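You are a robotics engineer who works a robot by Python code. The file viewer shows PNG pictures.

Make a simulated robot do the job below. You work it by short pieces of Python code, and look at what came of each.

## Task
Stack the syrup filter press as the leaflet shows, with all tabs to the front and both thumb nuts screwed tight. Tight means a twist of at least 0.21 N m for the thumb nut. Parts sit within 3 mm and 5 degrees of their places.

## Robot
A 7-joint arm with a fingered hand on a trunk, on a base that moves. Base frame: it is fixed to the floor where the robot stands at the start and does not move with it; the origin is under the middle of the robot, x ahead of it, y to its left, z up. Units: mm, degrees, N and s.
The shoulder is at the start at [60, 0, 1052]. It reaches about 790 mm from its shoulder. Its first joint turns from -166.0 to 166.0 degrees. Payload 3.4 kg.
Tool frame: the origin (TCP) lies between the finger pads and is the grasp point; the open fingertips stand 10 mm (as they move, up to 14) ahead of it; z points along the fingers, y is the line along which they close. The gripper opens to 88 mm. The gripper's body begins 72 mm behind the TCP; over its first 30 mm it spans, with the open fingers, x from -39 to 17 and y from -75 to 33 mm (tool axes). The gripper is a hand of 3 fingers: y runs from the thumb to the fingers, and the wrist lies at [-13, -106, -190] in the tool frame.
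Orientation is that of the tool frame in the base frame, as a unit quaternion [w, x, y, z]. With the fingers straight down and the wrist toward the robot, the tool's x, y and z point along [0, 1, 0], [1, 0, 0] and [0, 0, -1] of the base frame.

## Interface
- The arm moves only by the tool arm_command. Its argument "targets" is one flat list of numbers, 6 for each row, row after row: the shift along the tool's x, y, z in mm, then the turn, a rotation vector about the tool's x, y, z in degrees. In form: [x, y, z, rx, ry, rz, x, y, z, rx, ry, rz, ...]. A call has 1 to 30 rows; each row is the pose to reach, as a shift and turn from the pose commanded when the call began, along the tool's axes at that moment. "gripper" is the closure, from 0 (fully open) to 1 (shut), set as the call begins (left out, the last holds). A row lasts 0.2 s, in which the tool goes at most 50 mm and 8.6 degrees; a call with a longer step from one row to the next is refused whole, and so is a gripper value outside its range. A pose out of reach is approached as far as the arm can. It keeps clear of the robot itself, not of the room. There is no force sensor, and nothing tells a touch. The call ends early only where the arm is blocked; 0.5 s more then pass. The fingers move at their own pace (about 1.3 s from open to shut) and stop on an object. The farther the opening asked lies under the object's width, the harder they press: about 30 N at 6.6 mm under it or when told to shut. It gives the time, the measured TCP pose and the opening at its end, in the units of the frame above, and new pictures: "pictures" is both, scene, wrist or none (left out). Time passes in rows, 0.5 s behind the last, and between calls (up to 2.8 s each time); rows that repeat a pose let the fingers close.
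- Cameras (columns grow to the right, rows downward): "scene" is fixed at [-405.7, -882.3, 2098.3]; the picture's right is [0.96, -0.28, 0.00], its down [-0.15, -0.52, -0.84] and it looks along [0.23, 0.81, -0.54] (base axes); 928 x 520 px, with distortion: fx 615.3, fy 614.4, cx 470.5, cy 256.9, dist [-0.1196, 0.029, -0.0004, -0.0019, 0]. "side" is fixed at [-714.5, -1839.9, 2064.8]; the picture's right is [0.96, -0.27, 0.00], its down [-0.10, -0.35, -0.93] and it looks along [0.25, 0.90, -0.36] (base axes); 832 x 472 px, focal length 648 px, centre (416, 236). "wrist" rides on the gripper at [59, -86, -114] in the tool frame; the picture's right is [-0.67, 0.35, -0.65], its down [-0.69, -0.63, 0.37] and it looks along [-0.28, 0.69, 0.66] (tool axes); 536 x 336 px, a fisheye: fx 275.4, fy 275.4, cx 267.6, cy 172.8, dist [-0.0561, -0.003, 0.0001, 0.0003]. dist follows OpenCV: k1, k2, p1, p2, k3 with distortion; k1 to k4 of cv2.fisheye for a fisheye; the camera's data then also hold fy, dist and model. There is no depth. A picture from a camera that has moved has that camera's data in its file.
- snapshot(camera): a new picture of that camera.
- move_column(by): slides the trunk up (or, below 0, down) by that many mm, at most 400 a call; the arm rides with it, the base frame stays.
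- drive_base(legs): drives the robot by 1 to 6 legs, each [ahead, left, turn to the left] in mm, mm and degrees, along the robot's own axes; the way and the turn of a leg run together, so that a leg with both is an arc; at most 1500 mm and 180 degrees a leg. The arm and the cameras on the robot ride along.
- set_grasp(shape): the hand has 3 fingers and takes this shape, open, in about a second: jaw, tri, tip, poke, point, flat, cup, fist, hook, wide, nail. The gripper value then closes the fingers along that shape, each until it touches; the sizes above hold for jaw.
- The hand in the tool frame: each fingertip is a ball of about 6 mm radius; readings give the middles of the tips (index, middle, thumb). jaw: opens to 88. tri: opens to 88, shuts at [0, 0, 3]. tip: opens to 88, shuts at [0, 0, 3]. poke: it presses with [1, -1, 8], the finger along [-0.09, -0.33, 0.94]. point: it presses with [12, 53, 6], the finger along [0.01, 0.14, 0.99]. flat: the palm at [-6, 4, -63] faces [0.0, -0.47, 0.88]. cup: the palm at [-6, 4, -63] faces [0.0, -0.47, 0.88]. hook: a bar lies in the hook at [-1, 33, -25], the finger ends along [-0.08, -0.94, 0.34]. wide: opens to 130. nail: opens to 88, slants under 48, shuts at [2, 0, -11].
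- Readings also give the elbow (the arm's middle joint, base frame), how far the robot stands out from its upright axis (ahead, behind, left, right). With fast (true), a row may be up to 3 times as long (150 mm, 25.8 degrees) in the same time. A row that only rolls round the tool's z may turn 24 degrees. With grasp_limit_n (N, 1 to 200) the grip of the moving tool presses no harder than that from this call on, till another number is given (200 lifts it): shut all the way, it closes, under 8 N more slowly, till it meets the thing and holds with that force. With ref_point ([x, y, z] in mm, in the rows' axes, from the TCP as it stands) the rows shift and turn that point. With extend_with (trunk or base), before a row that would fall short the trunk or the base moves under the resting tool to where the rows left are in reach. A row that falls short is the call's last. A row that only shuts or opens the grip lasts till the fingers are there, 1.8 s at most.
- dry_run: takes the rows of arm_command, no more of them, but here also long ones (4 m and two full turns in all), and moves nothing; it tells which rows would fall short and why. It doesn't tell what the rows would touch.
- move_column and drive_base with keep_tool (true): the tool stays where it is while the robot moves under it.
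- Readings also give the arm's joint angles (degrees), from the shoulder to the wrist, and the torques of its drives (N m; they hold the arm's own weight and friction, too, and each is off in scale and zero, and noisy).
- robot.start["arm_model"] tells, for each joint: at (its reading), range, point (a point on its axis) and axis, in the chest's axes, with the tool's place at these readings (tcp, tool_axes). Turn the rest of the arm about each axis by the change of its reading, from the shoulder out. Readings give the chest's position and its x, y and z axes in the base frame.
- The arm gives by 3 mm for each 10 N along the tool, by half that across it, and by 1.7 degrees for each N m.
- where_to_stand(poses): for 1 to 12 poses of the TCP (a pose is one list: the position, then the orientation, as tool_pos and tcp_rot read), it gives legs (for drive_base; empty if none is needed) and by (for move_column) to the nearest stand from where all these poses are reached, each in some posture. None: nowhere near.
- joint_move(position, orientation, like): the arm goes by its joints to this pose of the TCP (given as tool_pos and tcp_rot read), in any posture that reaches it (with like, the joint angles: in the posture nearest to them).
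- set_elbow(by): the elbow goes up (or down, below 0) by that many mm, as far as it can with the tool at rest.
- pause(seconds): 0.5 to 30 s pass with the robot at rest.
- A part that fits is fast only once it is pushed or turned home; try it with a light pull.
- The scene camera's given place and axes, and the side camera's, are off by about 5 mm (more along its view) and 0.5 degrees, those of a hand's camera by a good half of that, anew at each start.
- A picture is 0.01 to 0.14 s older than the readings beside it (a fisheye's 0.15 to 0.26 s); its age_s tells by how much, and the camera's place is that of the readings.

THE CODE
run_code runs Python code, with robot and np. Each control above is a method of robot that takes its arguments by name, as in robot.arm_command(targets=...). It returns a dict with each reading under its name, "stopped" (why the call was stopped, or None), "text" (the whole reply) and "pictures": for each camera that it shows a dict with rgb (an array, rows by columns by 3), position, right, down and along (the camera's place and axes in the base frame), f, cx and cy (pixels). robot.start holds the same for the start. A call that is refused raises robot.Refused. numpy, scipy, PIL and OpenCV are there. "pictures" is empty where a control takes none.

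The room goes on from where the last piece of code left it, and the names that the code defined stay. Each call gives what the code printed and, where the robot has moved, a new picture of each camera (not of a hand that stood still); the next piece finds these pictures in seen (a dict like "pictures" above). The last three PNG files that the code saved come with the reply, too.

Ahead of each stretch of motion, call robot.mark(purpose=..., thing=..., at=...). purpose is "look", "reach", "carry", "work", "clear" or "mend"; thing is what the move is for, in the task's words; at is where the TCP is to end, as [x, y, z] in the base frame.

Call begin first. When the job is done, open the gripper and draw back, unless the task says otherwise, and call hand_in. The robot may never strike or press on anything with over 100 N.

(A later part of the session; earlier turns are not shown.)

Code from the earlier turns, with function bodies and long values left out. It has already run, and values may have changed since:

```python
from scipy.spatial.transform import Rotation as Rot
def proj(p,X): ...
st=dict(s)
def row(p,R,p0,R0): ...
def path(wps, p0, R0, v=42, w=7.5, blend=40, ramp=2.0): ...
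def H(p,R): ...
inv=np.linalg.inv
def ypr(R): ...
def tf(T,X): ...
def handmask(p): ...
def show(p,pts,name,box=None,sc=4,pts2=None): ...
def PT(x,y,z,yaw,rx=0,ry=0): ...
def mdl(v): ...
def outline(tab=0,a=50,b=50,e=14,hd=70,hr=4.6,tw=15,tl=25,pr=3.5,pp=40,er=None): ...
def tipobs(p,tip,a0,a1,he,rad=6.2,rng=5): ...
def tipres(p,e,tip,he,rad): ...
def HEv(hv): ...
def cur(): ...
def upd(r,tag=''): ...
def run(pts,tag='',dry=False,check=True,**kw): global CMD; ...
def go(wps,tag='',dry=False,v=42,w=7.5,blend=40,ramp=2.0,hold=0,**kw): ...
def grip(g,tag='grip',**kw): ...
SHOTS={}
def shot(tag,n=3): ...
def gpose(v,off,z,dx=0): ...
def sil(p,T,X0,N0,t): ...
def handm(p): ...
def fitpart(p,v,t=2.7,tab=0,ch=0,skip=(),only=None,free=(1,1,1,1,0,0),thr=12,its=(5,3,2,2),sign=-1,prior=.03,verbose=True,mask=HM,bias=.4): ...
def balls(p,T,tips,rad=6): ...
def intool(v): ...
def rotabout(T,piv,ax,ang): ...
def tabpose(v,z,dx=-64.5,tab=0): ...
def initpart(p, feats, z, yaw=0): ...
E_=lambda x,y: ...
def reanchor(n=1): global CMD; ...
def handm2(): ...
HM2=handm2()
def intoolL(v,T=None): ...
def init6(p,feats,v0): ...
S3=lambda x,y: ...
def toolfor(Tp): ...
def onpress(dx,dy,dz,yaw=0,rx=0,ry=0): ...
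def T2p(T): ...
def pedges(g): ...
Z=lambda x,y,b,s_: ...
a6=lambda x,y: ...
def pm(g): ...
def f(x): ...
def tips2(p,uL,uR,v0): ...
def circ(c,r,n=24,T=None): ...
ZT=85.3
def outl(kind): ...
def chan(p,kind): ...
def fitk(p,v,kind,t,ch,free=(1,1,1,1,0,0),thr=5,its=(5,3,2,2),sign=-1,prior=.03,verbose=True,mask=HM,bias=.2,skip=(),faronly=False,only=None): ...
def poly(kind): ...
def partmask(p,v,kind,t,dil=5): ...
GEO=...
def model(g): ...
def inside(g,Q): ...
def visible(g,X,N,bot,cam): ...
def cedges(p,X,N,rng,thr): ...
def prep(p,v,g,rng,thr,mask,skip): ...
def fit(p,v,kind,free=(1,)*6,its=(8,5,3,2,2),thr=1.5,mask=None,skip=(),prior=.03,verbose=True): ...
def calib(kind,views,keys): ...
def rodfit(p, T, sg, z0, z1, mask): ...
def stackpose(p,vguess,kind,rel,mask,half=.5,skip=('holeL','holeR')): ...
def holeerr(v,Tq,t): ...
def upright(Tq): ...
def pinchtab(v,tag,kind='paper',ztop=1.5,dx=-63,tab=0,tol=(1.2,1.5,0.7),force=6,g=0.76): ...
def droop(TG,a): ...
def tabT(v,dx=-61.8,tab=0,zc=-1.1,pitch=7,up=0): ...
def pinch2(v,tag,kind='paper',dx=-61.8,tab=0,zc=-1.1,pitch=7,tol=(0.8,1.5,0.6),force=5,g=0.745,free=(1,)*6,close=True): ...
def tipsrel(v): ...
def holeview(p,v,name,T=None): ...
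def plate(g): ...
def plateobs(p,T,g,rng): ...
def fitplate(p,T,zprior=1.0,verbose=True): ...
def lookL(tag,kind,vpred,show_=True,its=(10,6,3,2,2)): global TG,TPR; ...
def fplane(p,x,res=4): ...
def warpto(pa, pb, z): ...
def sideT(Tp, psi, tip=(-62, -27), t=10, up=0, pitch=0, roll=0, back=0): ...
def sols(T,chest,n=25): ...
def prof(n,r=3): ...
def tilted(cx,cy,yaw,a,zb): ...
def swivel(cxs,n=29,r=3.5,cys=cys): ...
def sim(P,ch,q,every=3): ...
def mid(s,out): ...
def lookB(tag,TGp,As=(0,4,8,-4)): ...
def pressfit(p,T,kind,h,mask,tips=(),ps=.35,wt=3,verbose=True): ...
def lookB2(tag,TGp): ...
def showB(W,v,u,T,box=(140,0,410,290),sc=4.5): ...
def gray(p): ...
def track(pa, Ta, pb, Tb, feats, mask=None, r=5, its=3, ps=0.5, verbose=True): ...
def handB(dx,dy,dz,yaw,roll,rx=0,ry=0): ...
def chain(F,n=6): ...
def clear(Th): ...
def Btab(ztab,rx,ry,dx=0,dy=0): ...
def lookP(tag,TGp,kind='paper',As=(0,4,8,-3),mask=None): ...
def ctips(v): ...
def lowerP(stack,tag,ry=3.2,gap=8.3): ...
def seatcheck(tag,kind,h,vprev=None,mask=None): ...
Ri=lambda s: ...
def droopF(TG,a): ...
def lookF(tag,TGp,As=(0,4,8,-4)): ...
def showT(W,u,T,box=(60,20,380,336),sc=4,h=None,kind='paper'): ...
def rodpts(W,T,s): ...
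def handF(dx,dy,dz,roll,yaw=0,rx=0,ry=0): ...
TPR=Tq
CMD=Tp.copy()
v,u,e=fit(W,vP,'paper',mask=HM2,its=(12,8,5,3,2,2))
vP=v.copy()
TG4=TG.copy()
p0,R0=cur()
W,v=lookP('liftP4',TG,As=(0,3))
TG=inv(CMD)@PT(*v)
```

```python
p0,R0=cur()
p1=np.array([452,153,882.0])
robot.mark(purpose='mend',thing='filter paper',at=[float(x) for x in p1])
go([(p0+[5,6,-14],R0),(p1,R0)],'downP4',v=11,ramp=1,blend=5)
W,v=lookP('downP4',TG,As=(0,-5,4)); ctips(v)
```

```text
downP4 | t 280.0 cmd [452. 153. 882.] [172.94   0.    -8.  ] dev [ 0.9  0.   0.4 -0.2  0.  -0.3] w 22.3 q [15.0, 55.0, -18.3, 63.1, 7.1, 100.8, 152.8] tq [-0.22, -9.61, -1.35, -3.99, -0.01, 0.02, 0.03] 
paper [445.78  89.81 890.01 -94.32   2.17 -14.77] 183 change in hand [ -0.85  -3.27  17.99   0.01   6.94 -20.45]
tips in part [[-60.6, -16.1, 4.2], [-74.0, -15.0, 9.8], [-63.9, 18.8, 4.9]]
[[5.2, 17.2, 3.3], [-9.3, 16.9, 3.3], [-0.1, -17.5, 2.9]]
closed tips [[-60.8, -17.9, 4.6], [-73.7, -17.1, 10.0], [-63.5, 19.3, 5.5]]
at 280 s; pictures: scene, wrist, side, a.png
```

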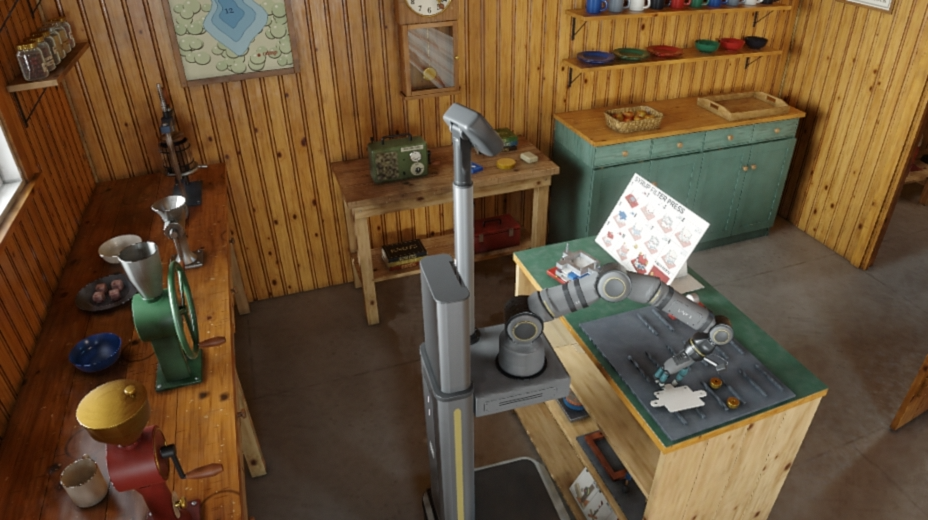

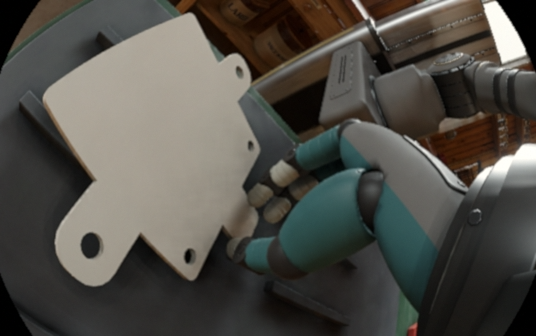

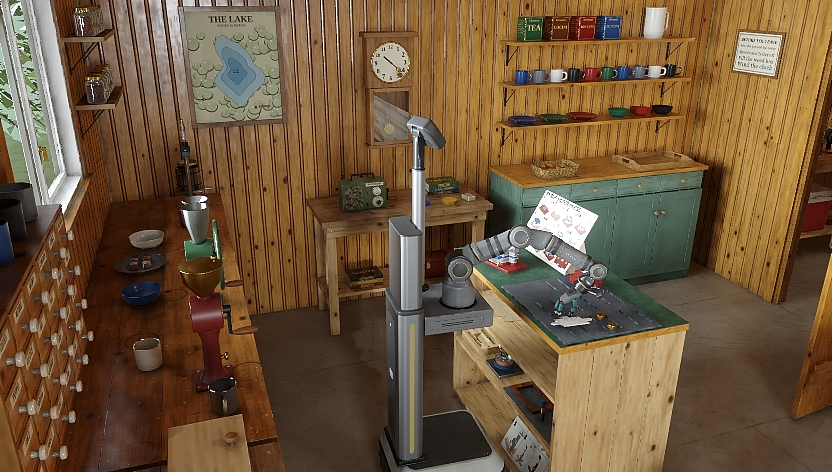

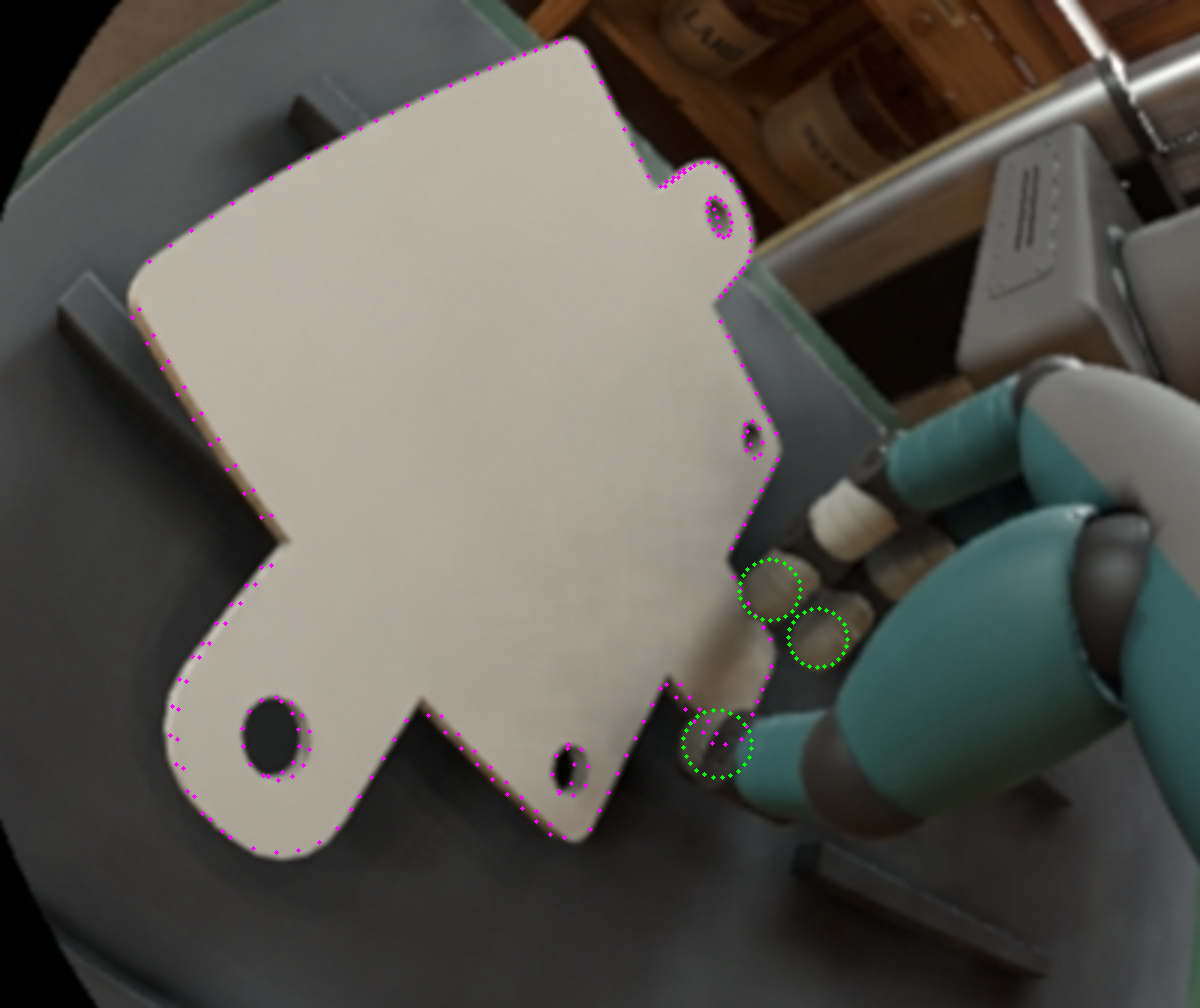

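```python
print(list(SHOTS.keys()))
```

```text
['W1', 'W2', 'W3', 'W4', 'W5', 'W6', 'W7', 'W8', 'W9', 'W10', 'W11', 'W12', 'W13', 'W14', 'W15', 'W16', 'W17', 'W18', 'W19', 'W20', 'W21', 'W22', 'W23', 'W24', 'W25', 'W26', 'W27', 'W28', 'W29', 'W30', 'W31', 'W32', 'W33', 'W34', 'W35', 'W36', 'W37', 'W38', 'W39', 'atA', 'gripA', 'W41', 'W43', 'atA2', 'fixA2', 'gripA2', 'W45', 'W46', 'W47', 'W48', 'W49', 'W50', 'W51', 'W52', 'W53', 'W54', 'W55', 'W56', 'W57', 'W58', 'W59', 'W60', 'W61', 'W62', 'W63', 'W64', 'W65', 'W66', 'W67', 'W68', 'W69', 'W70', 'W71', 'W72', 'W73', 'W74', 'W75', 'W76', 'W77', 'atP3', 'fixP3', 'gripP3', 'W78', 'W79', 'W80', 'W81', 'W82', 'W83', 'W84', 'W85', 'W86', 'W87', 'W88', 'W89', 'W90', 'W91', 'W92', 'W93', 'W94', 'W95', 'W96', 'W97', 'W98', 'W99', 'W100', 'W101', 'W102', 'W103', 'clearF2', 'preP4', 'atP4', 'fixP4', 'gripP4', 'slideP4', 'reP4', 'liftP4', 'downP4']
at 280 s; pictures: none, as the robot has not moved
```

```python
def relfit(Wk):
    res=[]
    for a in(-5,0,5,10,16):
        try:
            v_,u_,e_=fit(Wk,T2p(Wk['T']@droop(TG4,a)),'paper',mask=HM2,its=(12,8,5,3,2,2),verbose=False); res.append((len(e_),v_))
        except Exception as ex: pass
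    return max(res,key=lambda r:r[0])
for k in ['W%d'%i for i in range(20,34)]+['atA','gripA','W41','W43','atA2','fixA2','gripA2']+['W%d'%i for i in range(45,53)]+['fixP3','gripP3']+['W%d'%i for i in range(78,93)]:
    Wk=SHOTS.get(k)
    if Wk is None or 'T' not in Wk: continue
    n,v_=relfit(Wk)
    if n>110: print(k,n,np.round(Wk['T'][:3,3]),np.round(ypr(Wk['T'][:3,:3])),'tilt',np.round(v_[4:],1),tf(inv(PT(*v_))@Wk['T'],[[5,19,3],[-9,19,3],[0,-18,2.2]]).round(1).tolist())
```

```text
W20 167 [376. 703. 990.] [-69.  -1.   9.] tilt [-0.  -0.2] [[-58.3, -19.2, 0.0], [-72.1, -19.4, -2.2], [-63.8, 17.8, -0.4]]
W21 165 [377. 704. 972.] [-69.  -1.   9.] tilt [-0.3  0.6] [[-58.0, -19.4, -0.5], [-71.8, -19.6, -2.8], [-63.5, 17.5, -0.7]]
W22 152 [376. 703. 901.] [-69.  -0.   9.] tilt [  1.6 -10.4] [[-57.6, -19.3, -1.5], [-71.6, -19.7, -1.2], [-63.5, 17.5, -1.6]]
W23 157 [376. 702. 898.] [-68.  -2.  -1.] tilt [-0.1 -2. ] [[-58.0, -19.5, -1.6], [-71.9, -19.8, -0.9], [-63.7, 17.4, -1.5]]
W24 159 [376. 702. 898.] [-68.  -2.  -1.] tilt [ 0.  -0.1] [[-58.0, -19.7, -2.3], [-72.0, -19.9, -2.1], [-63.6, 17.3, -2.4]]
atA 166 [500. 420. 880.] [-86.   0.   0.] tilt [ 0.3 -0.1] [[-58.6, -18.8, -1.2], [-72.6, -18.9, -1.1], [-63.8, 18.2, -0.5]]
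gripA 163 [500. 420. 880.] [-86.   0.   0.] tilt [ 0.8 -0.1] [[-58.7, -19.0, -2.3], [-72.7, -19.0, -2.3], [-63.9, 18.0, -2.0]]
W43 186 [509. 452. 910.] [-13.  -4. -18.] tilt [-3.3 10.8] [[-54.1, -21.4, 21.2], [-68.0, -21.4, 22.8], [-59.0, 15.6, 22.1]]
atA2 169 [506. 445. 887.] [-13.  -3. -18.] tilt [-3.1 10.6] [[-57.0, -17.1, -0.1], [-70.9, -17.2, 1.6], [-62.0, 19.8, 1.1]]
fixA2 166 [508. 444. 886.] [-13.  -3. -18.] tilt [-3.2 11. ] [[-56.4, -19.2, -2.7], [-70.3, -19.2, -1.1], [-61.1, 17.8, -1.2]]
gripA2 169 [508. 444. 886.] [-13.  -3. -18.] tilt [-4.4  9.7] [[-57.6, -18.7, -3.3], [-71.5, -18.6, -1.3], [-62.1, 18.3, -0.9]]
W45 168 [505. 444. 909.] [-17.   1.  -8.] tilt [ 2.3 10.1] [[-57.5, -18.8, -1.4], [-71.5, -18.7, -1.9], [-62.2, 18.3, -1.3]]
W46 170 [505. 444. 909.] [-17.   1.  -8.] tilt [2.3 9.6] [[-57.7, -18.9, -1.5], [-71.7, -18.7, -1.9], [-62.2, 18.2, -1.3]]
W47 166 [ 413.  554. 1008.] [-66.  -1.   3.] tilt [0.3 3. ] [[-57.6, -19.1, -0.4], [-71.5, -19.1, -1.7], [-62.8, 17.9, -0.7]]
W48 162 [376. 706. 992.] [-70.  -1.   7.] tilt [ 0.1 -0.7] [[-57.6, -19.1, -0.5], [-71.5, -19.2, -2.1], [-62.9, 17.9, -1.0]]
W49 162 [377. 703. 988.] [-70.  -1.   6.] tilt [0.  0.6] [[-57.6, -19.1, -0.5], [-71.5, -19.2, -2.1], [-62.9, 17.9, -1.0]]
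W50 161 [377. 703. 972.] [-70.  -1.   6.] tilt [-0.   1.3] [[-57.6, -19.3, -0.6], [-71.5, -19.4, -2.3], [-62.8, 17.7, -1.1]]
W51 157 [378. 703. 925.] [-70.  -1.   4.] tilt [-0.6 -1.7] [[-57.1, -19.5, -1.5], [-71.1, -19.6, -2.1], [-62.2, 17.5, -1.2]]
W52 171 [377. 703. 923.] [-70.  -0.  -0.] tilt [-0.   0.3] [[-57.2, -19.4, 3.4], [-71.2, -19.3, 3.3], [-62.1, 17.6, 3.9]]
fixP3 165 [377. 242. 881.] [-86.  -0.  -7.] tilt [-0.  0.] [[-56.2, -18.8, -3.5], [-70.1, -18.8, -1.8], [-61.0, 18.2, -2.2]]
gripP3 163 [377. 242. 881.] [-86.  -0.  -7.] tilt [-0.3  0.3] [[-56.7, -17.9, -3.6], [-70.6, -17.8, -1.9], [-61.4, 19.1, -2.1]]
W78 163 [377. 242. 907.] [-86.  -0.  -7.] tilt [-3.2  2.5] [[-56.7, -17.9, -4.8], [-70.7, -18.0, -3.7], [-61.7, 18.9, -1.6]]
W80 187 [396. 356. 897.] [-141.    0.   -3.] tilt [-3.8 -5.3] [[-55.8, -22.2, 18.2], [-69.6, -22.4, 20.2], [-60.8, 14.6, 22.2]]
W81 163 [398. 357. 879.] [-142.   -1.    0.] tilt [-3.9 -5.4] [[-55.6, -18.1, 0.9], [-69.6, -18.1, 2.2], [-60.4, 18.8, 3.7]]
W82 167 [409. 331. 881.] [-142.   -1.    0.] tilt [-5.5 -7.4] [[-55.3, -22.5, -0.5], [-69.2, -22.4, 1.3], [-59.6, 14.4, 3.4]]
W83 161 [410. 335. 883.] [-141.    0.  -14.] tilt [-0.2 -0.1] [[-58.8, -17.7, -2.9], [-72.3, -17.4, 0.5], [-62.7, 19.4, -0.8]]
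W84 160 [410. 333. 884.] [-140.   -0.  -14.] tilt [-0.2 -0.2] [[-57.7, -17.9, -2.0], [-71.3, -17.9, 1.4], [-62.4, 19.1, -0.0]]
W85 159 [410. 333. 884.] [-140.   -0.  -14.] tilt [-0. -0.] [[-57.5, -20.2, -2.2], [-71.1, -20.2, 1.1], [-62.2, 16.8, -0.4]]
W86 163 [410. 333. 908.] [-140.   -0.  -14.] tilt [-1.   7.2] [[-57.4, -21.0, -1.9], [-71.3, -21.0, -0.3], [-62.5, 16.0, -0.1]]
W87 167 [384. 477. 977.] [-80.   1.  -7.] tilt [1.9 7.1] [[-57.0, -21.0, 0.2], [-71.0, -21.3, 0.1], [-62.6, 15.9, 0.2]]
W88 165 [ 378.  701. 1005.] [-69.  -1.   4.] tilt [-0.4  5.9] [[-57.6, -21.1, 1.2], [-71.4, -21.3, -1.3], [-63.0, 15.9, 0.4]]
W89 166 [378. 702. 980.] [-69.  -1.   7.] tilt [0.8 4.9] [[-57.8, -21.1, 2.0], [-71.5, -21.3, -1.0], [-63.2, 15.8, 0.5]]
W90 168 [379. 702. 940.] [-69.  -2.   9.] tilt [  7.4 -11.5] [[-56.2, -21.7, 5.3], [-70.1, -22.2, 6.0], [-62.7, 14.8, 0.7]]
W91 165 [379. 702. 940.] [-69.  -2.   9.] tilt [0.1 0.3] [[-56.1, -22.3, 7.5], [-69.9, -22.6, 5.2], [-61.6, 14.6, 6.2]]
at 280 s; pictures: none, as the robot has not moved
```

```python
def tabR(v,roll=1.0,**k):
    p,R=tabT(v,**k); return p,R@Rot.from_euler('x',-roll,degrees=True).as_matrix()
vE=np.array([445.7,88.0,879.3,-94.3,0,0])
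T=H(*tabR(vE,zc=-1.15,pitch=8)); print(tf(inv(PT(*vE))@T,[[5,19,3],[-9,19,3],[0,-18,2.2]]).round(2))
p0,R0=cur()
robot.mark(purpose='reach',thing='filter paper',at=[float(x) for x in T[:3,3]])
pg,Rg=tabR(vE,dx=-63.3,zc=-1.0,pitch=8)
run([(p0,R0),(p0,R0),((p0+pg)/2,Rg),(pg,Rg)],'reP4',gripper=0.58)
W=shot('reP4',4); v,u,e=fit(W,vE,'paper',mask=HM2,its=(12,8,5,3,2,2)); vP=v.copy()
tipsrel(v); ctips(v); print(st['fingertips'])
show(W,u,'a.png',(0,0,400,336),3,balls(W,CMD,st['fingertips']))
```

```text
[[-56.84 -19.05  -1.89]
 [-70.7  -19.05   0.05]
 [-61.77  17.96  -1.05]]
reP4 | t 281.6 cmd [450.42 150.74 880.89] [175.84  -0.99  -8.  ] dev [-0.4  0.1  0.6  0.2  0.1  0. ] w 36.6 q [14.7, 55.8, -18.3, 62.8, 5.3, 101.1, 150.2] tq [-0.21, -10.93, -1.78, -4.25, -0.23, 0.31, -0.02] 
fit paper [445.2   86.46 880.33 -94.84   0.41  -0.32   0.02] n 167 mad 0.17
tips in part [[-59.7, -24.5, -1.9], [-74.9, -24.9, -0.1], [-64.8, 25.2, -2.7]]
closed tips [[-59.7, -19.3, -2.3], [-73.6, -19.4, -0.3], [-65.0, 17.7, -1.7]]
[[4.9, 24.3, 2.7], [-10.4, 24.5, 3.2], [0.4, -25.5, 3.0]]
at 282 s; pictures: scene, wrist, side, a.png
```

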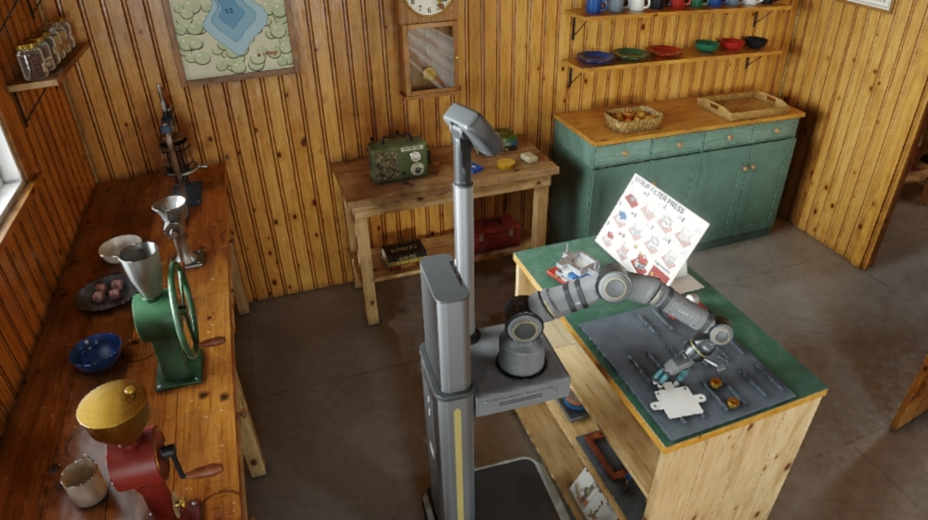

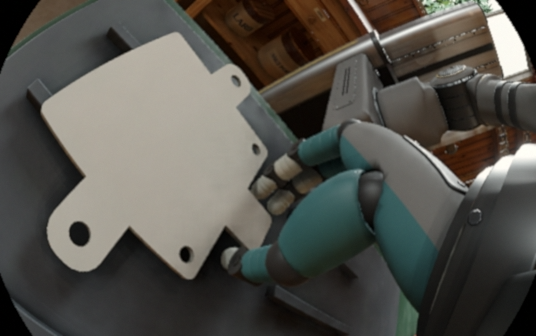

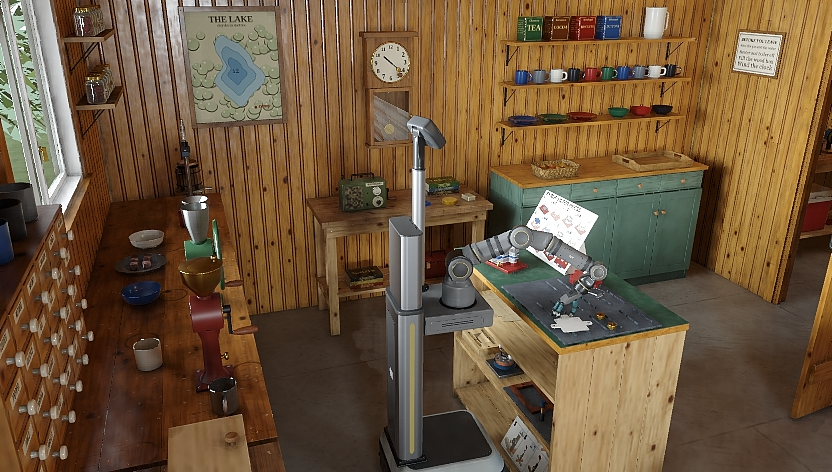

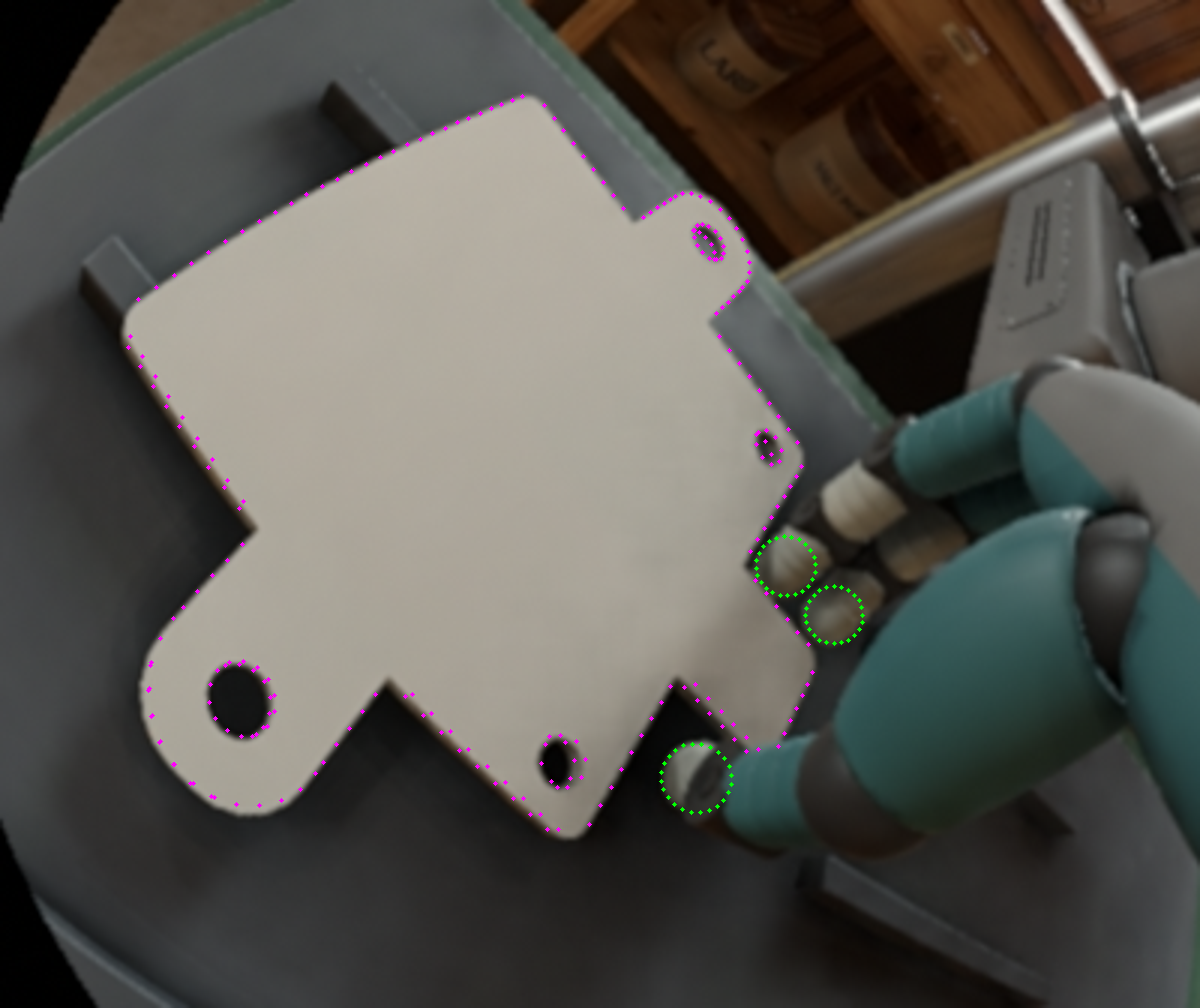

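```python
p0,R0=cur(); p1=p0+PT(*vP)[:3,:3]@[2.0,.2,.15]
run([(p1,R0)],'fixP4',check=False)
W=shot('fixP4',4); v,u,e=fit(W,vP,'paper',mask=HM2,its=(8,5,3,2,2)); vP=v.copy(); ctips(v)
ct=tf(inv(PT(*v))@CMD,[[5,19,3],[-9,19,3],[0,-18,2.2]])
if -2.0<ct[2,2]<-.6 and ct[0,2]>-3.0:
    grip(0.745,'gripP4',grasp_limit_n=9)
    W=shot('gripP4',3); v,u,e=fit(W,vP,'paper',mask=HM2,its=(12,8,5,3,2,2)); vP=v.copy()
    tipsrel(v); ctips(v)
show(W,u,'a.png',(0,0,400,336),3,balls(W,CMD,st['fingertips']))
```

```text
fixP4 | t 282.3 cmd [450.45 148.73 881.06] [175.84  -0.99  -8.  ] dev [ 1.1  0.5 -0.1  0.2  0.2  0. ] w 36.6 q [14.9, 56.0, -18.4, 62.2, 5.2, 101.3, 150.0] tq [-0.3, -10.48, -1.33, -4.29, -0.14, 0.3, 0.03] 
fit paper [445.57  87.02 880.21 -95.04   0.51  -0.34   0.04] n 160 mad 0.16
closed tips [[-57.1, -19.6, -2.0], [-70.9, -19.7, 0.1], [-62.5, 17.4, -1.4]]
gripP4 | t 283.4 cmd [450.45 148.73 881.06] [175.84  -0.99  -8.  ] dev [ 1.1  0.7 -0.5  0.2  0.1  0. ] w 26.6 q [14.9, 56.0, -18.4, 62.3, 5.2, 101.3, 150.0] tq [-0.22, -10.35, -1.6, -4.52, -0.2, 0.4, 0.02] 
[[4.2, 18.4, 2.8], [-8.3, 19.6, 3.2], [-0.4, -18.4, 1.1]]
fit paper [444.94  86.66 880.7  -94.52   0.63  -0.1    0.11] n 159 mad 0.16
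tips in part [[-58.4, -17.9, -2.4], [-70.9, -19.1, -1.0], [-63.0, 19.0, -1.1]]
closed tips [[-57.7, -18.5, -2.7], [-71.5, -18.5, -0.7], [-62.7, 18.5, -2.2]]
at 283 s; pictures: scene, wrist, side, a.png
```

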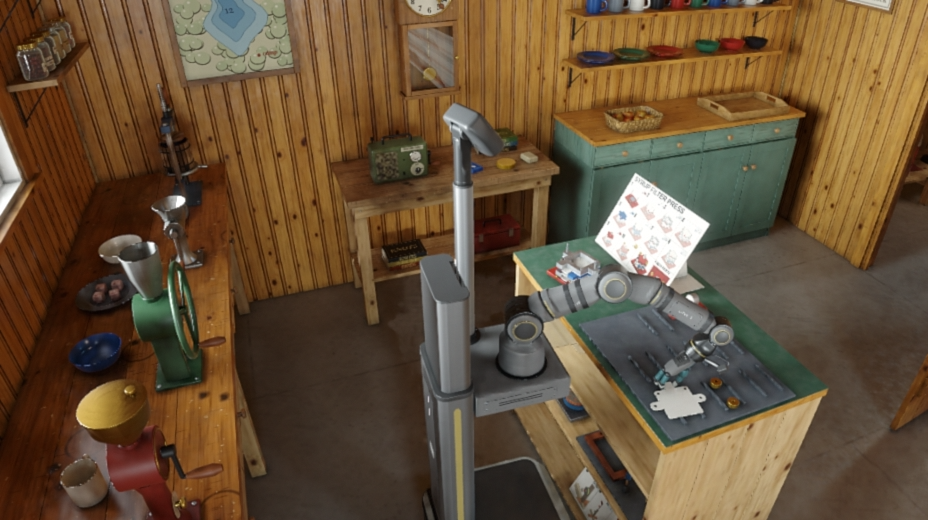

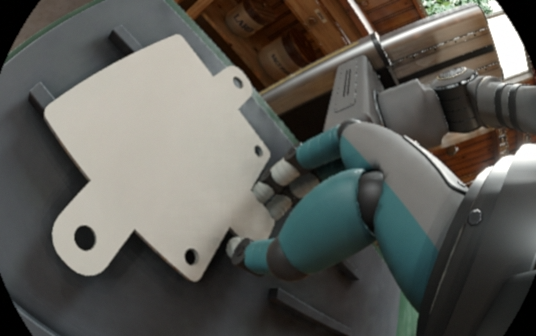

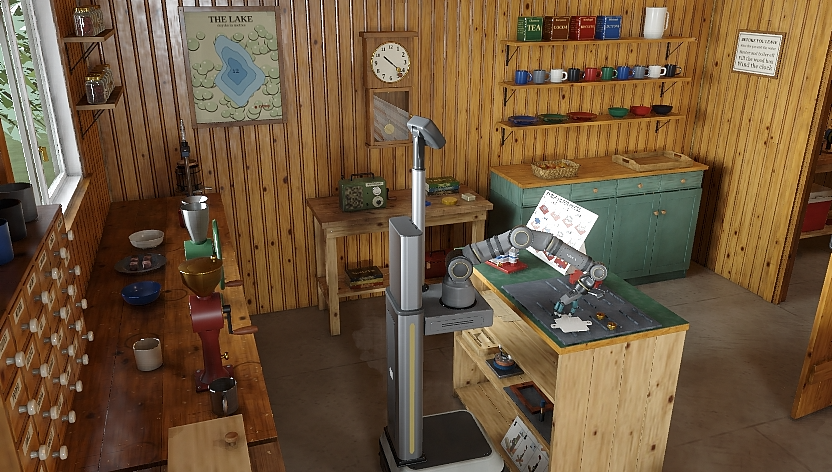

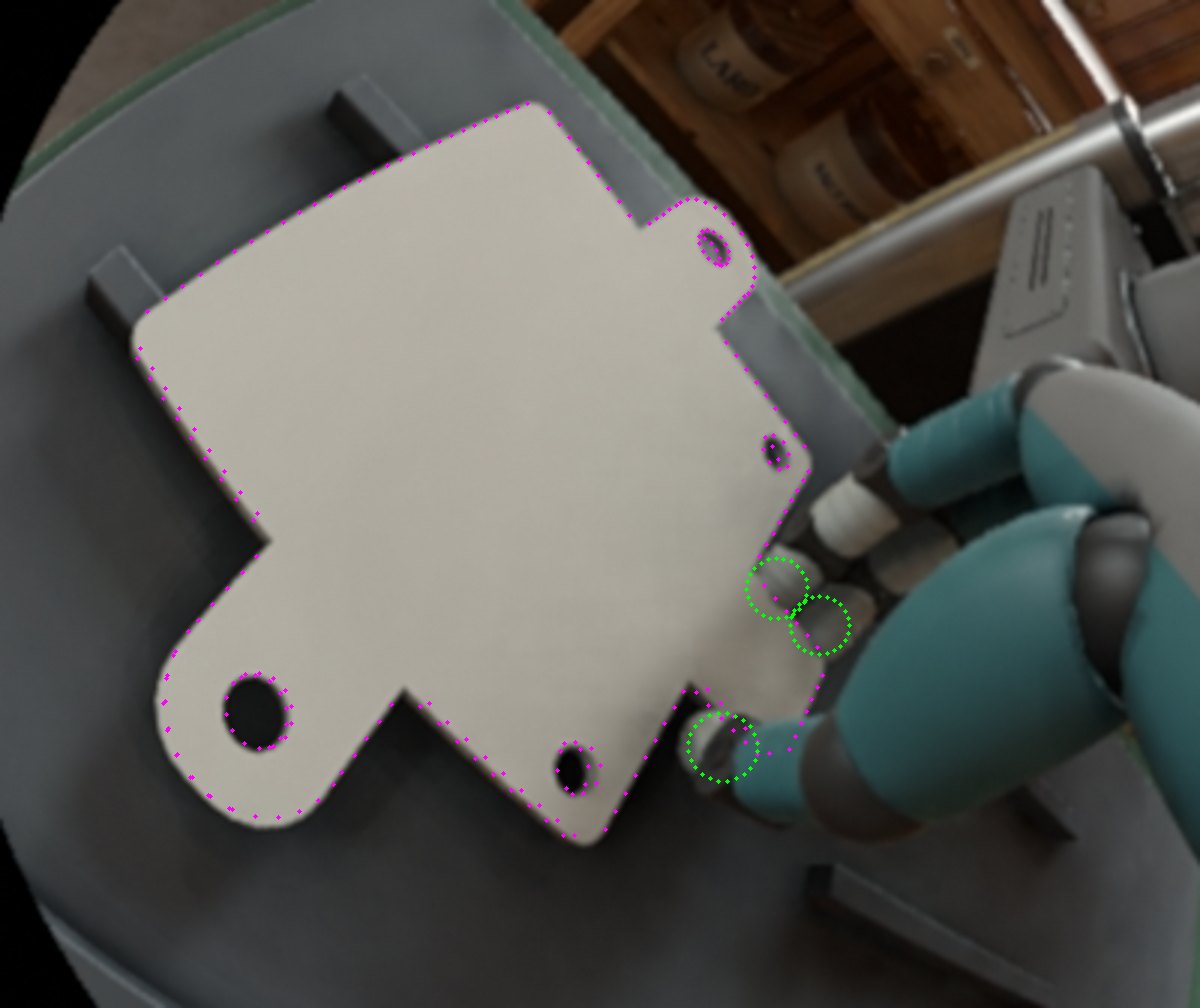

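```python
TG=inv(CMD)@PT(*vP); TG5=TG.copy()
robot.mark(purpose='carry',thing='filter paper',at=[float(x) for x in toolfor(onpress(0,0,56))[0]])
p0,R0=cur()
go([(p0+[0,0,12],R0),(p0+[0,6,23],R0)],'liftP4',v=8,ramp=1.5,blend=6)
W,v=lookP('liftP4',TG5,As=(0,4,8)); ctips(v)
TG=inv(CMD)@PT(*v)
W,v=lookP('liftP4',TG,As=(0,)); ctips(v)
TG=inv(CMD)@PT(*v)
```

```text
liftP4 | t 284.8 cmd [450.45 154.73 904.06] [175.84  -0.99  -8.  ] dev [-0.3 -1.2  0.3  0.1 -0.1  0.2] w 26.6 q [13.9, 52.9, -18.8, 63.2, 5.0, 103.4, 150.2] tq [-0.08, -10.58, -1.62, -4.53, -0.21, 0.49, 0.04] 
paper [445.22  92.46 900.23 -94.58   0.52   3.09] 162 change in hand [ 0.17  0.26 -3.48 -0.08 -0.11  3.18]
tips in part [[-58.5, -18.2, -2.2], [-71.0, -19.5, -1.5], [-63.2, 18.6, -1.1]]
[[4.2, 18.4, 2.8], [-8.3, 19.6, 3.2], [-0.4, -18.4, 1.1]]
closed tips [[-57.8, -18.8, -2.4], [-71.7, -18.9, -1.2], [-62.9, 18.2, -2.2]]
paper [445.22  92.46 900.24 -94.59   0.53   3.09] 161 change in hand [ 0.   -0.    0.02 -0.    0.01  0.  ]
tips in part [[-58.5, -18.2, -2.2], [-71.0, -19.5, -1.5], [-63.2, 18.6, -1.1]]
[[4.2, 18.4, 2.8], [-8.3, 19.6, 3.2], [-0.4, -18.4, 1.1]]
closed tips [[-57.8, -18.8, -2.5], [-71.7, -18.9, -1.3], [-62.9, 18.2, -2.2]]
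at 285 s; pictures: scene, wrist, side, a.png
```

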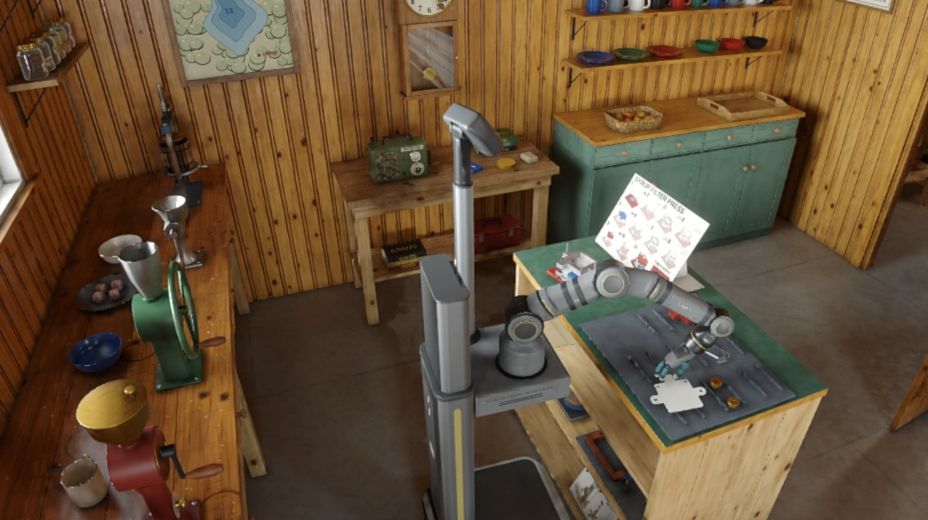

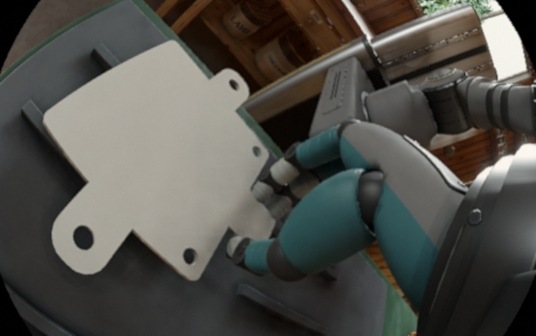

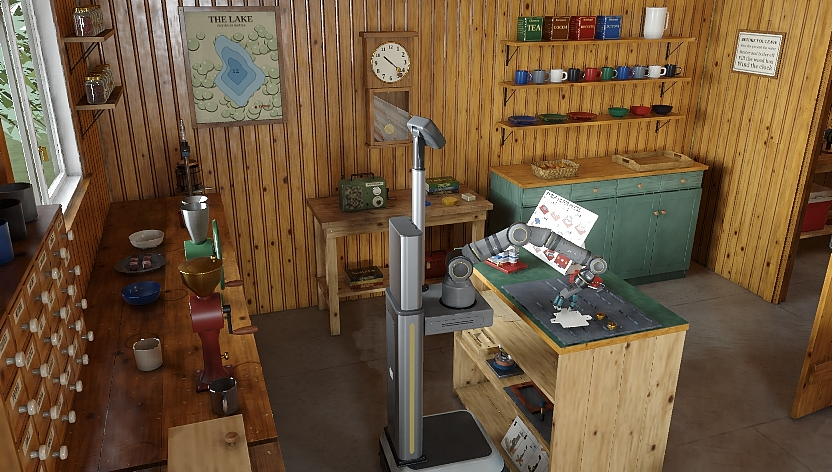

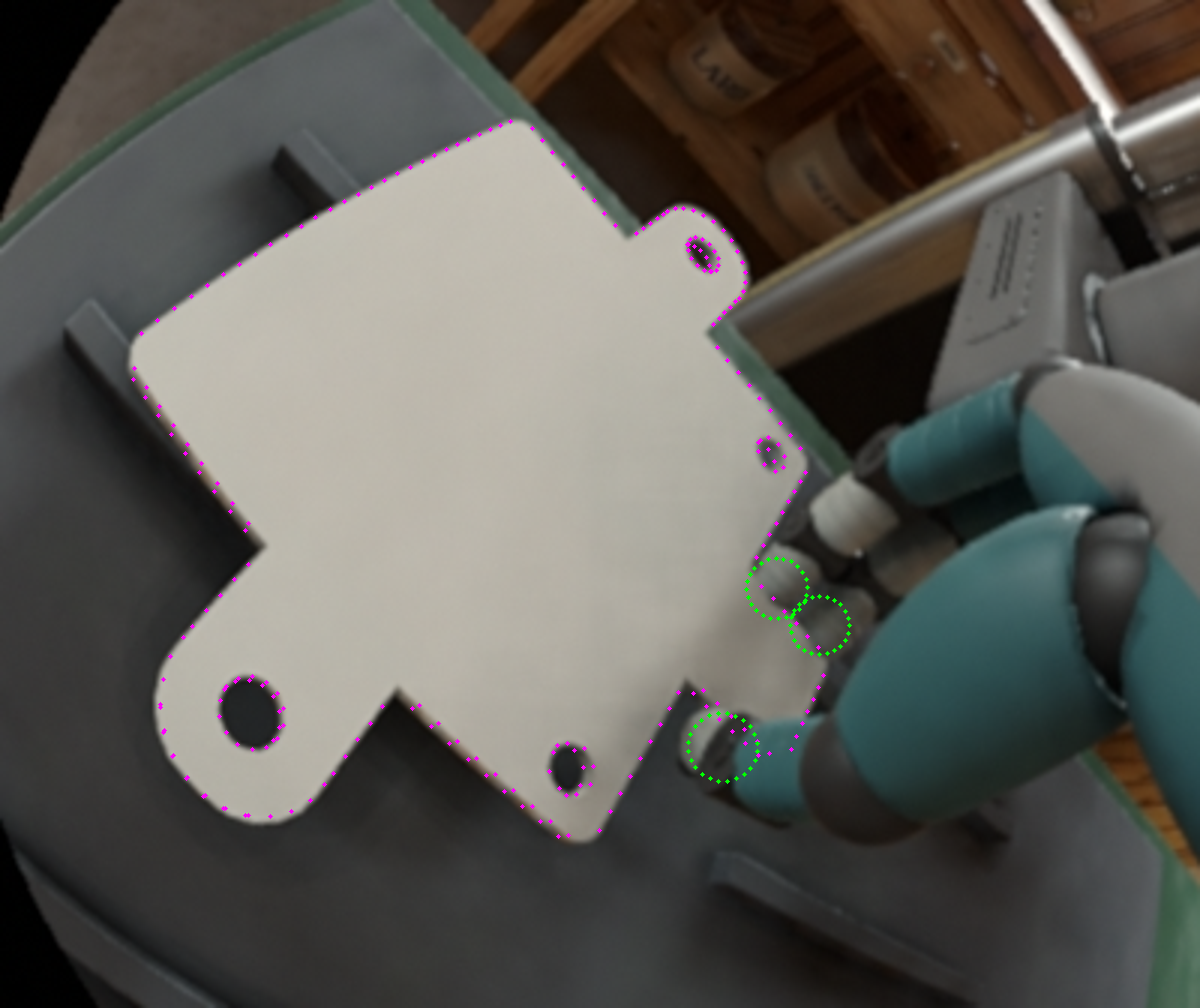

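```python
def holdR(yaw,a=4):
    # hand orientation that gives the paper this yaw and a back-down tilt of a
    return (PT(0,0,0,yaw,0,a)@inv(TG))[:3,:3]
p0,R0=cur()
w1=[([432,260,915],holdR(-58)),([392,450,950],holdR(0))]
TGx=droop(TG,6); Tt=onpress(0,0,ZT+26,0,0,3)@inv(TGx); w2=[([380,570,1005],holdR(16,1)),(Tt[:3,3],Tt[:3,:3])]
a=path(w1,p0,R0,22,6,40,2.5); b=path(w2,*w1[-1],22,6,40,2.5); print(len(a),len(b),Tt[:3,3],ypr(Tt[:3,:3]))
pts=(a+b)[1::2]+[b[-1]]
t=[float(x) for p,R in pts for x in row(p,R,p0,R0)]
print(robot.dry_run(targets=t)['text'])
sim(a+b,np.array(st['chest position']),np.array(st['joint angles']),4)
```

```text
19 15 [ 377.16  701.27 1008.46] [-69.59  -1.56  -1.91]
every row is in reach
fingertips at the last pose, as now bent (base frame): [[388.0, 686.0, 1006.0], [375.0, 680.0, 1006.0], [371.0, 718.0, 1006.0]]
0 [ 13.  52. -19.  65.   4. 102. 150.] 0.0 [ 301.  287. 1191.]
4 [  2.  42. -16.  81.  -5.  95. 143.] 0.0 [ 281.  330. 1229.]
8 [ -8.  32. -11.  94. -14.  89. 139.] 0.0 [ 250.  365. 1259.]
12 [-18.  24.  -4. 103. -21.  86. 136.] 0.0 [ 216.  388. 1280.]
16 [-27.  19.   3. 107. -27.  85. 132.] 0.0 [ 189.  404. 1290.]
20 [-31.  19.   6. 106. -29.  87. 131.] 0.0 [ 182.  410. 1292.]
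24 [-38.  21.  11.  96. -30.  93. 131.] 0.0 [ 178.  429. 1288.]
28 [-45.  30.  14.  81. -33. 100. 133.] 0.0 [ 189.  466. 1266.]
32 [-53.  44.  14.  58. -36. 108. 133.] 0.0 [ 199.  517. 1221.]
33 [-54.  45.  14.  56. -36. 109. 133.] 0.0 [ 199.  521. 1217.]
at 285 s; pictures: scene, wrist, side
```

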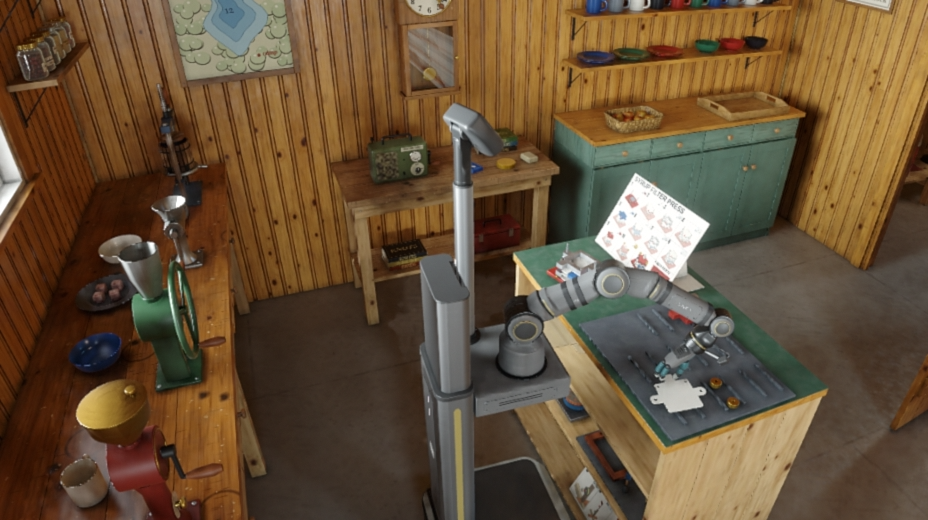

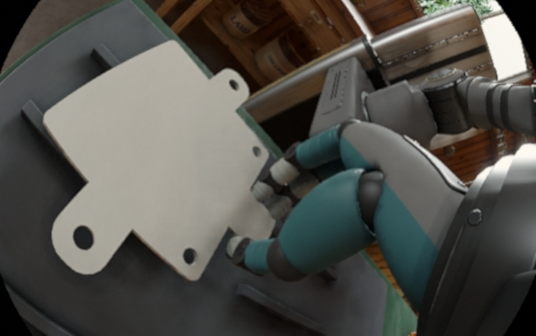

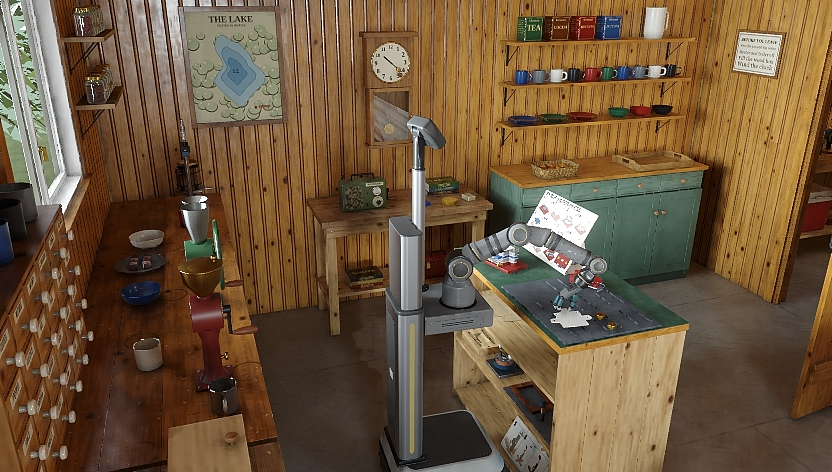

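```python
run(a,'halfP4')
W,v=lookP('halfP4',TG,As=(0,4,8)); ctips(v)
TG=inv(CMD)@PT(*v)
```

```text
halfP4 | t 289.6 cmd [392. 450. 950.] [-89.54  -1.51  -8.92] dev [-1.5  0.4 -3.1 -0.1 -0.1  0.1] w 25.6 q [-31.4, 18.8, 2.1, 107.5, -28.0, 84.4, 130.7] tq [0.22, -6.33, -0.1, -4.87, -0.4, 0.26, 0.02] 
paper [453.95 451.25 941.48   1.14  -0.55   7.15] 168 change in hand [-0.22  1.5  -3.74  1.12 -0.63  3.15]
tips in part [[-58.7, -18.6, -1.9], [-71.2, -19.6, -1.9], [-62.7, 18.3, -0.6]]
[[4.2, 18.4, 2.8], [-8.3, 19.6, 3.2], [-0.4, -18.4, 1.1]]
closed tips [[-57.9, -19.2, -2.1], [-71.9, -19.0, -1.7], [-62.3, 17.9, -1.7]]
at 290 s; pictures: scene, wrist, side, a.png
```

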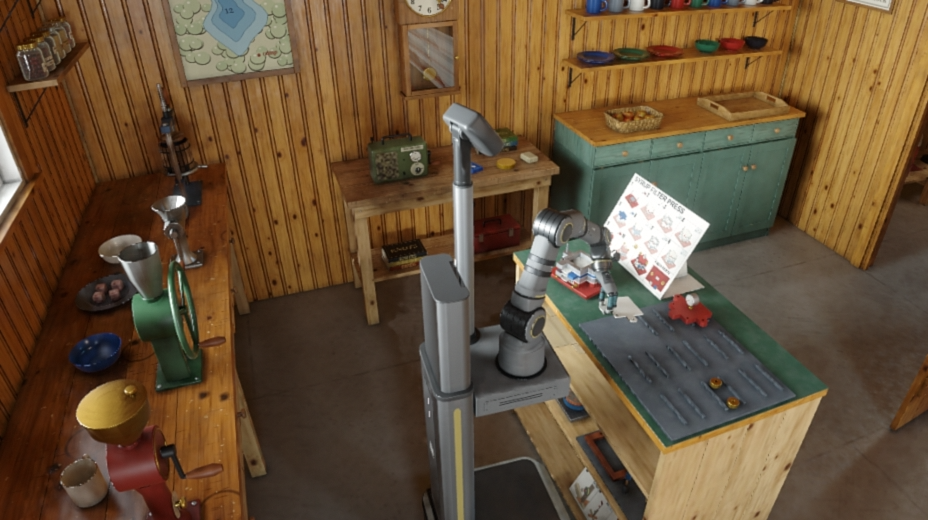

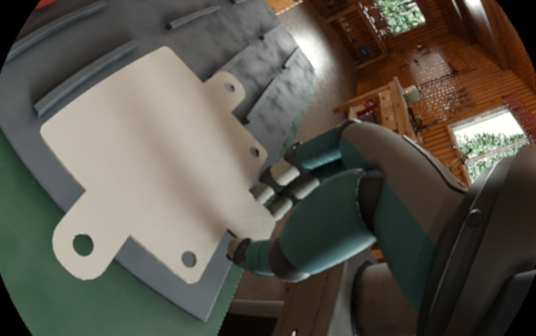

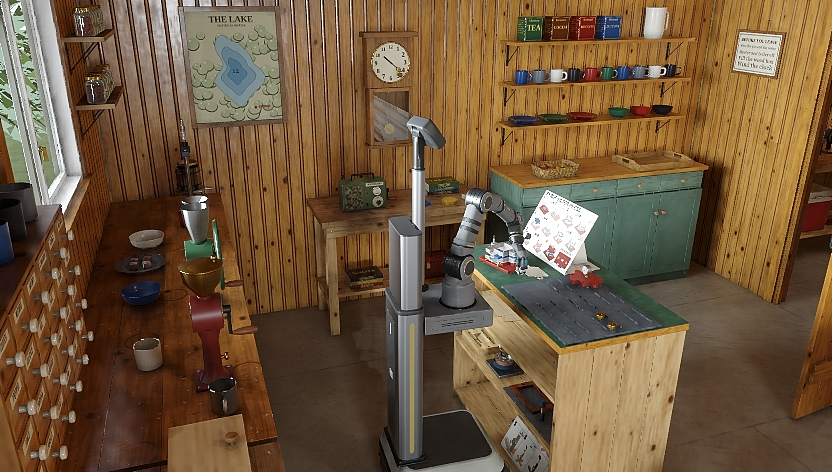

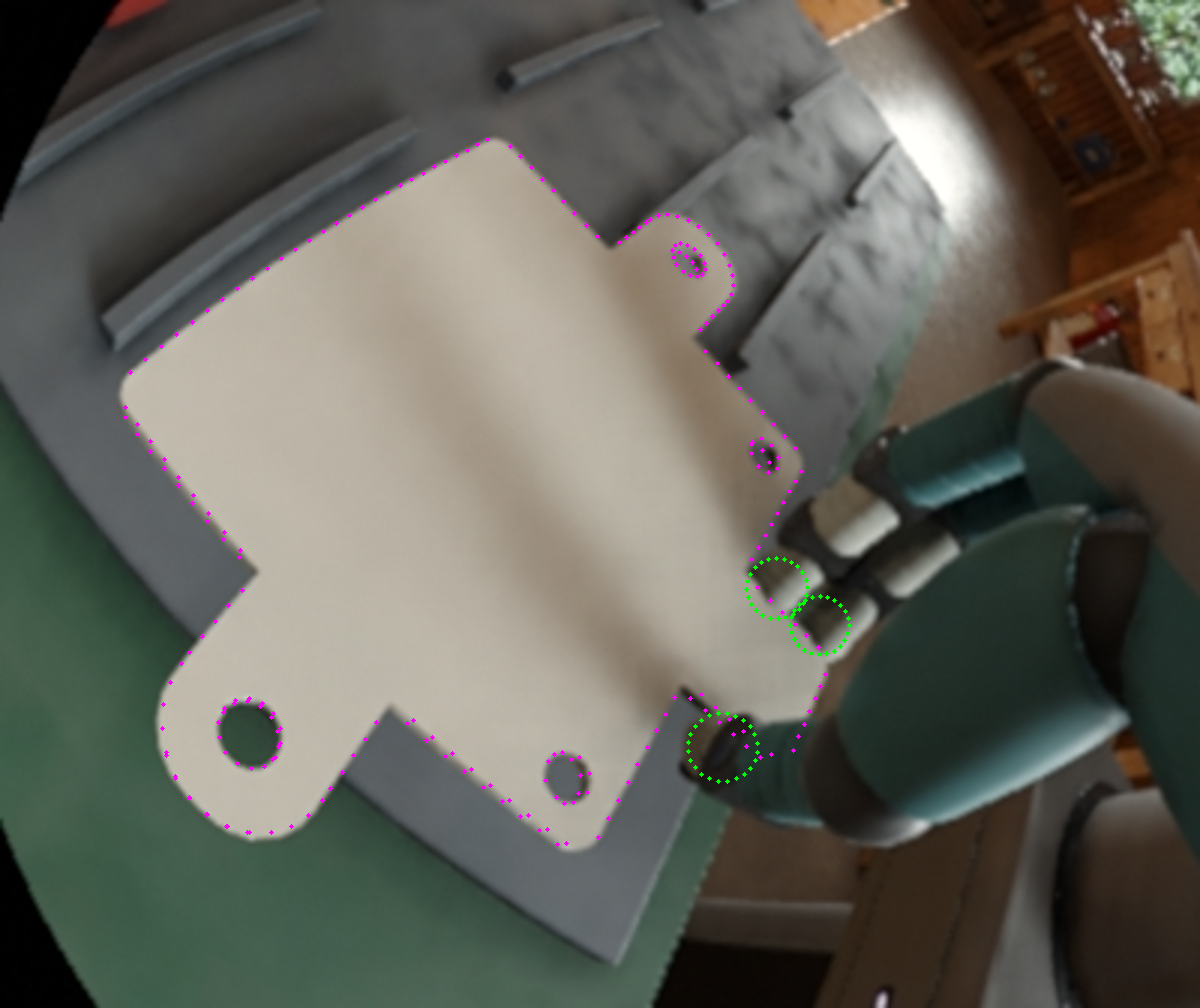

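```python
TGx=droop(TG,3); Tt=onpress(0,0,ZT+22,0,0,3.5)@inv(TGx)
go([([381,570,1003],holdR(16,2)),(Tt[:3,3],Tt[:3,:3])],'toPress',v=22,w=6,ramp=2.5)
W,v=lookP('atPress4',TG,As=(0,4,8)); ctips(v)
TG=inv(CMD)@PT(*v)
Tq=fitplate(W,TPR); holeerr(v,Tq,3)
print(T2p(TPR))
showT(W,proj(W,tf(PT(*v),model(GEO['paper'])[0][::2])),Tq,(20,20,380,336),4,kind='frame')
```

```text
toPress | t 293.1 cmd [ 377.39  701.02 1005.29] [-70.69  -0.88  -2.27] dev [-1.   0.2 -1.1  0.2  0.1 -0.2] w 26.1 q [-54.9, 44.9, 11.1, 56.1, -33.2, 107.8, 132.5] tq [-0.13, -10.01, 0.64, -5.43, -0.43, 0.25, 0.02] 
paper [ 436.25  721.91 1001.42   19.41    0.47    2.81] 164 change in hand [-0.05 -0.7  -2.58 -0.72  0.48  2.31]
tips in part [[-58.4, -18.6, -1.5], [-70.9, -19.8, -2.0], [-62.9, 18.2, -0.7]]
[[4.2, 18.4, 2.8], [-8.3, 19.6, 3.2], [-0.4, -18.4, 1.1]]
closed tips [[-57.6, -19.2, -1.7], [-71.6, -19.2, -1.8], [-62.5, 17.8, -1.8]]
plate [437.4  723.51 893.51  20.09] n 45 mad 0.04
hole-tip [[-0.95 -1.09 20.18]
 [-2.59 -1.07 19.06]] rel [ -1.62  -1.1  107.92  -0.68   0.47   2.81]
[435.97 722.55 893.41  20.13   0.     0.  ]
at 293 s; pictures: scene, wrist, side, a.png
```

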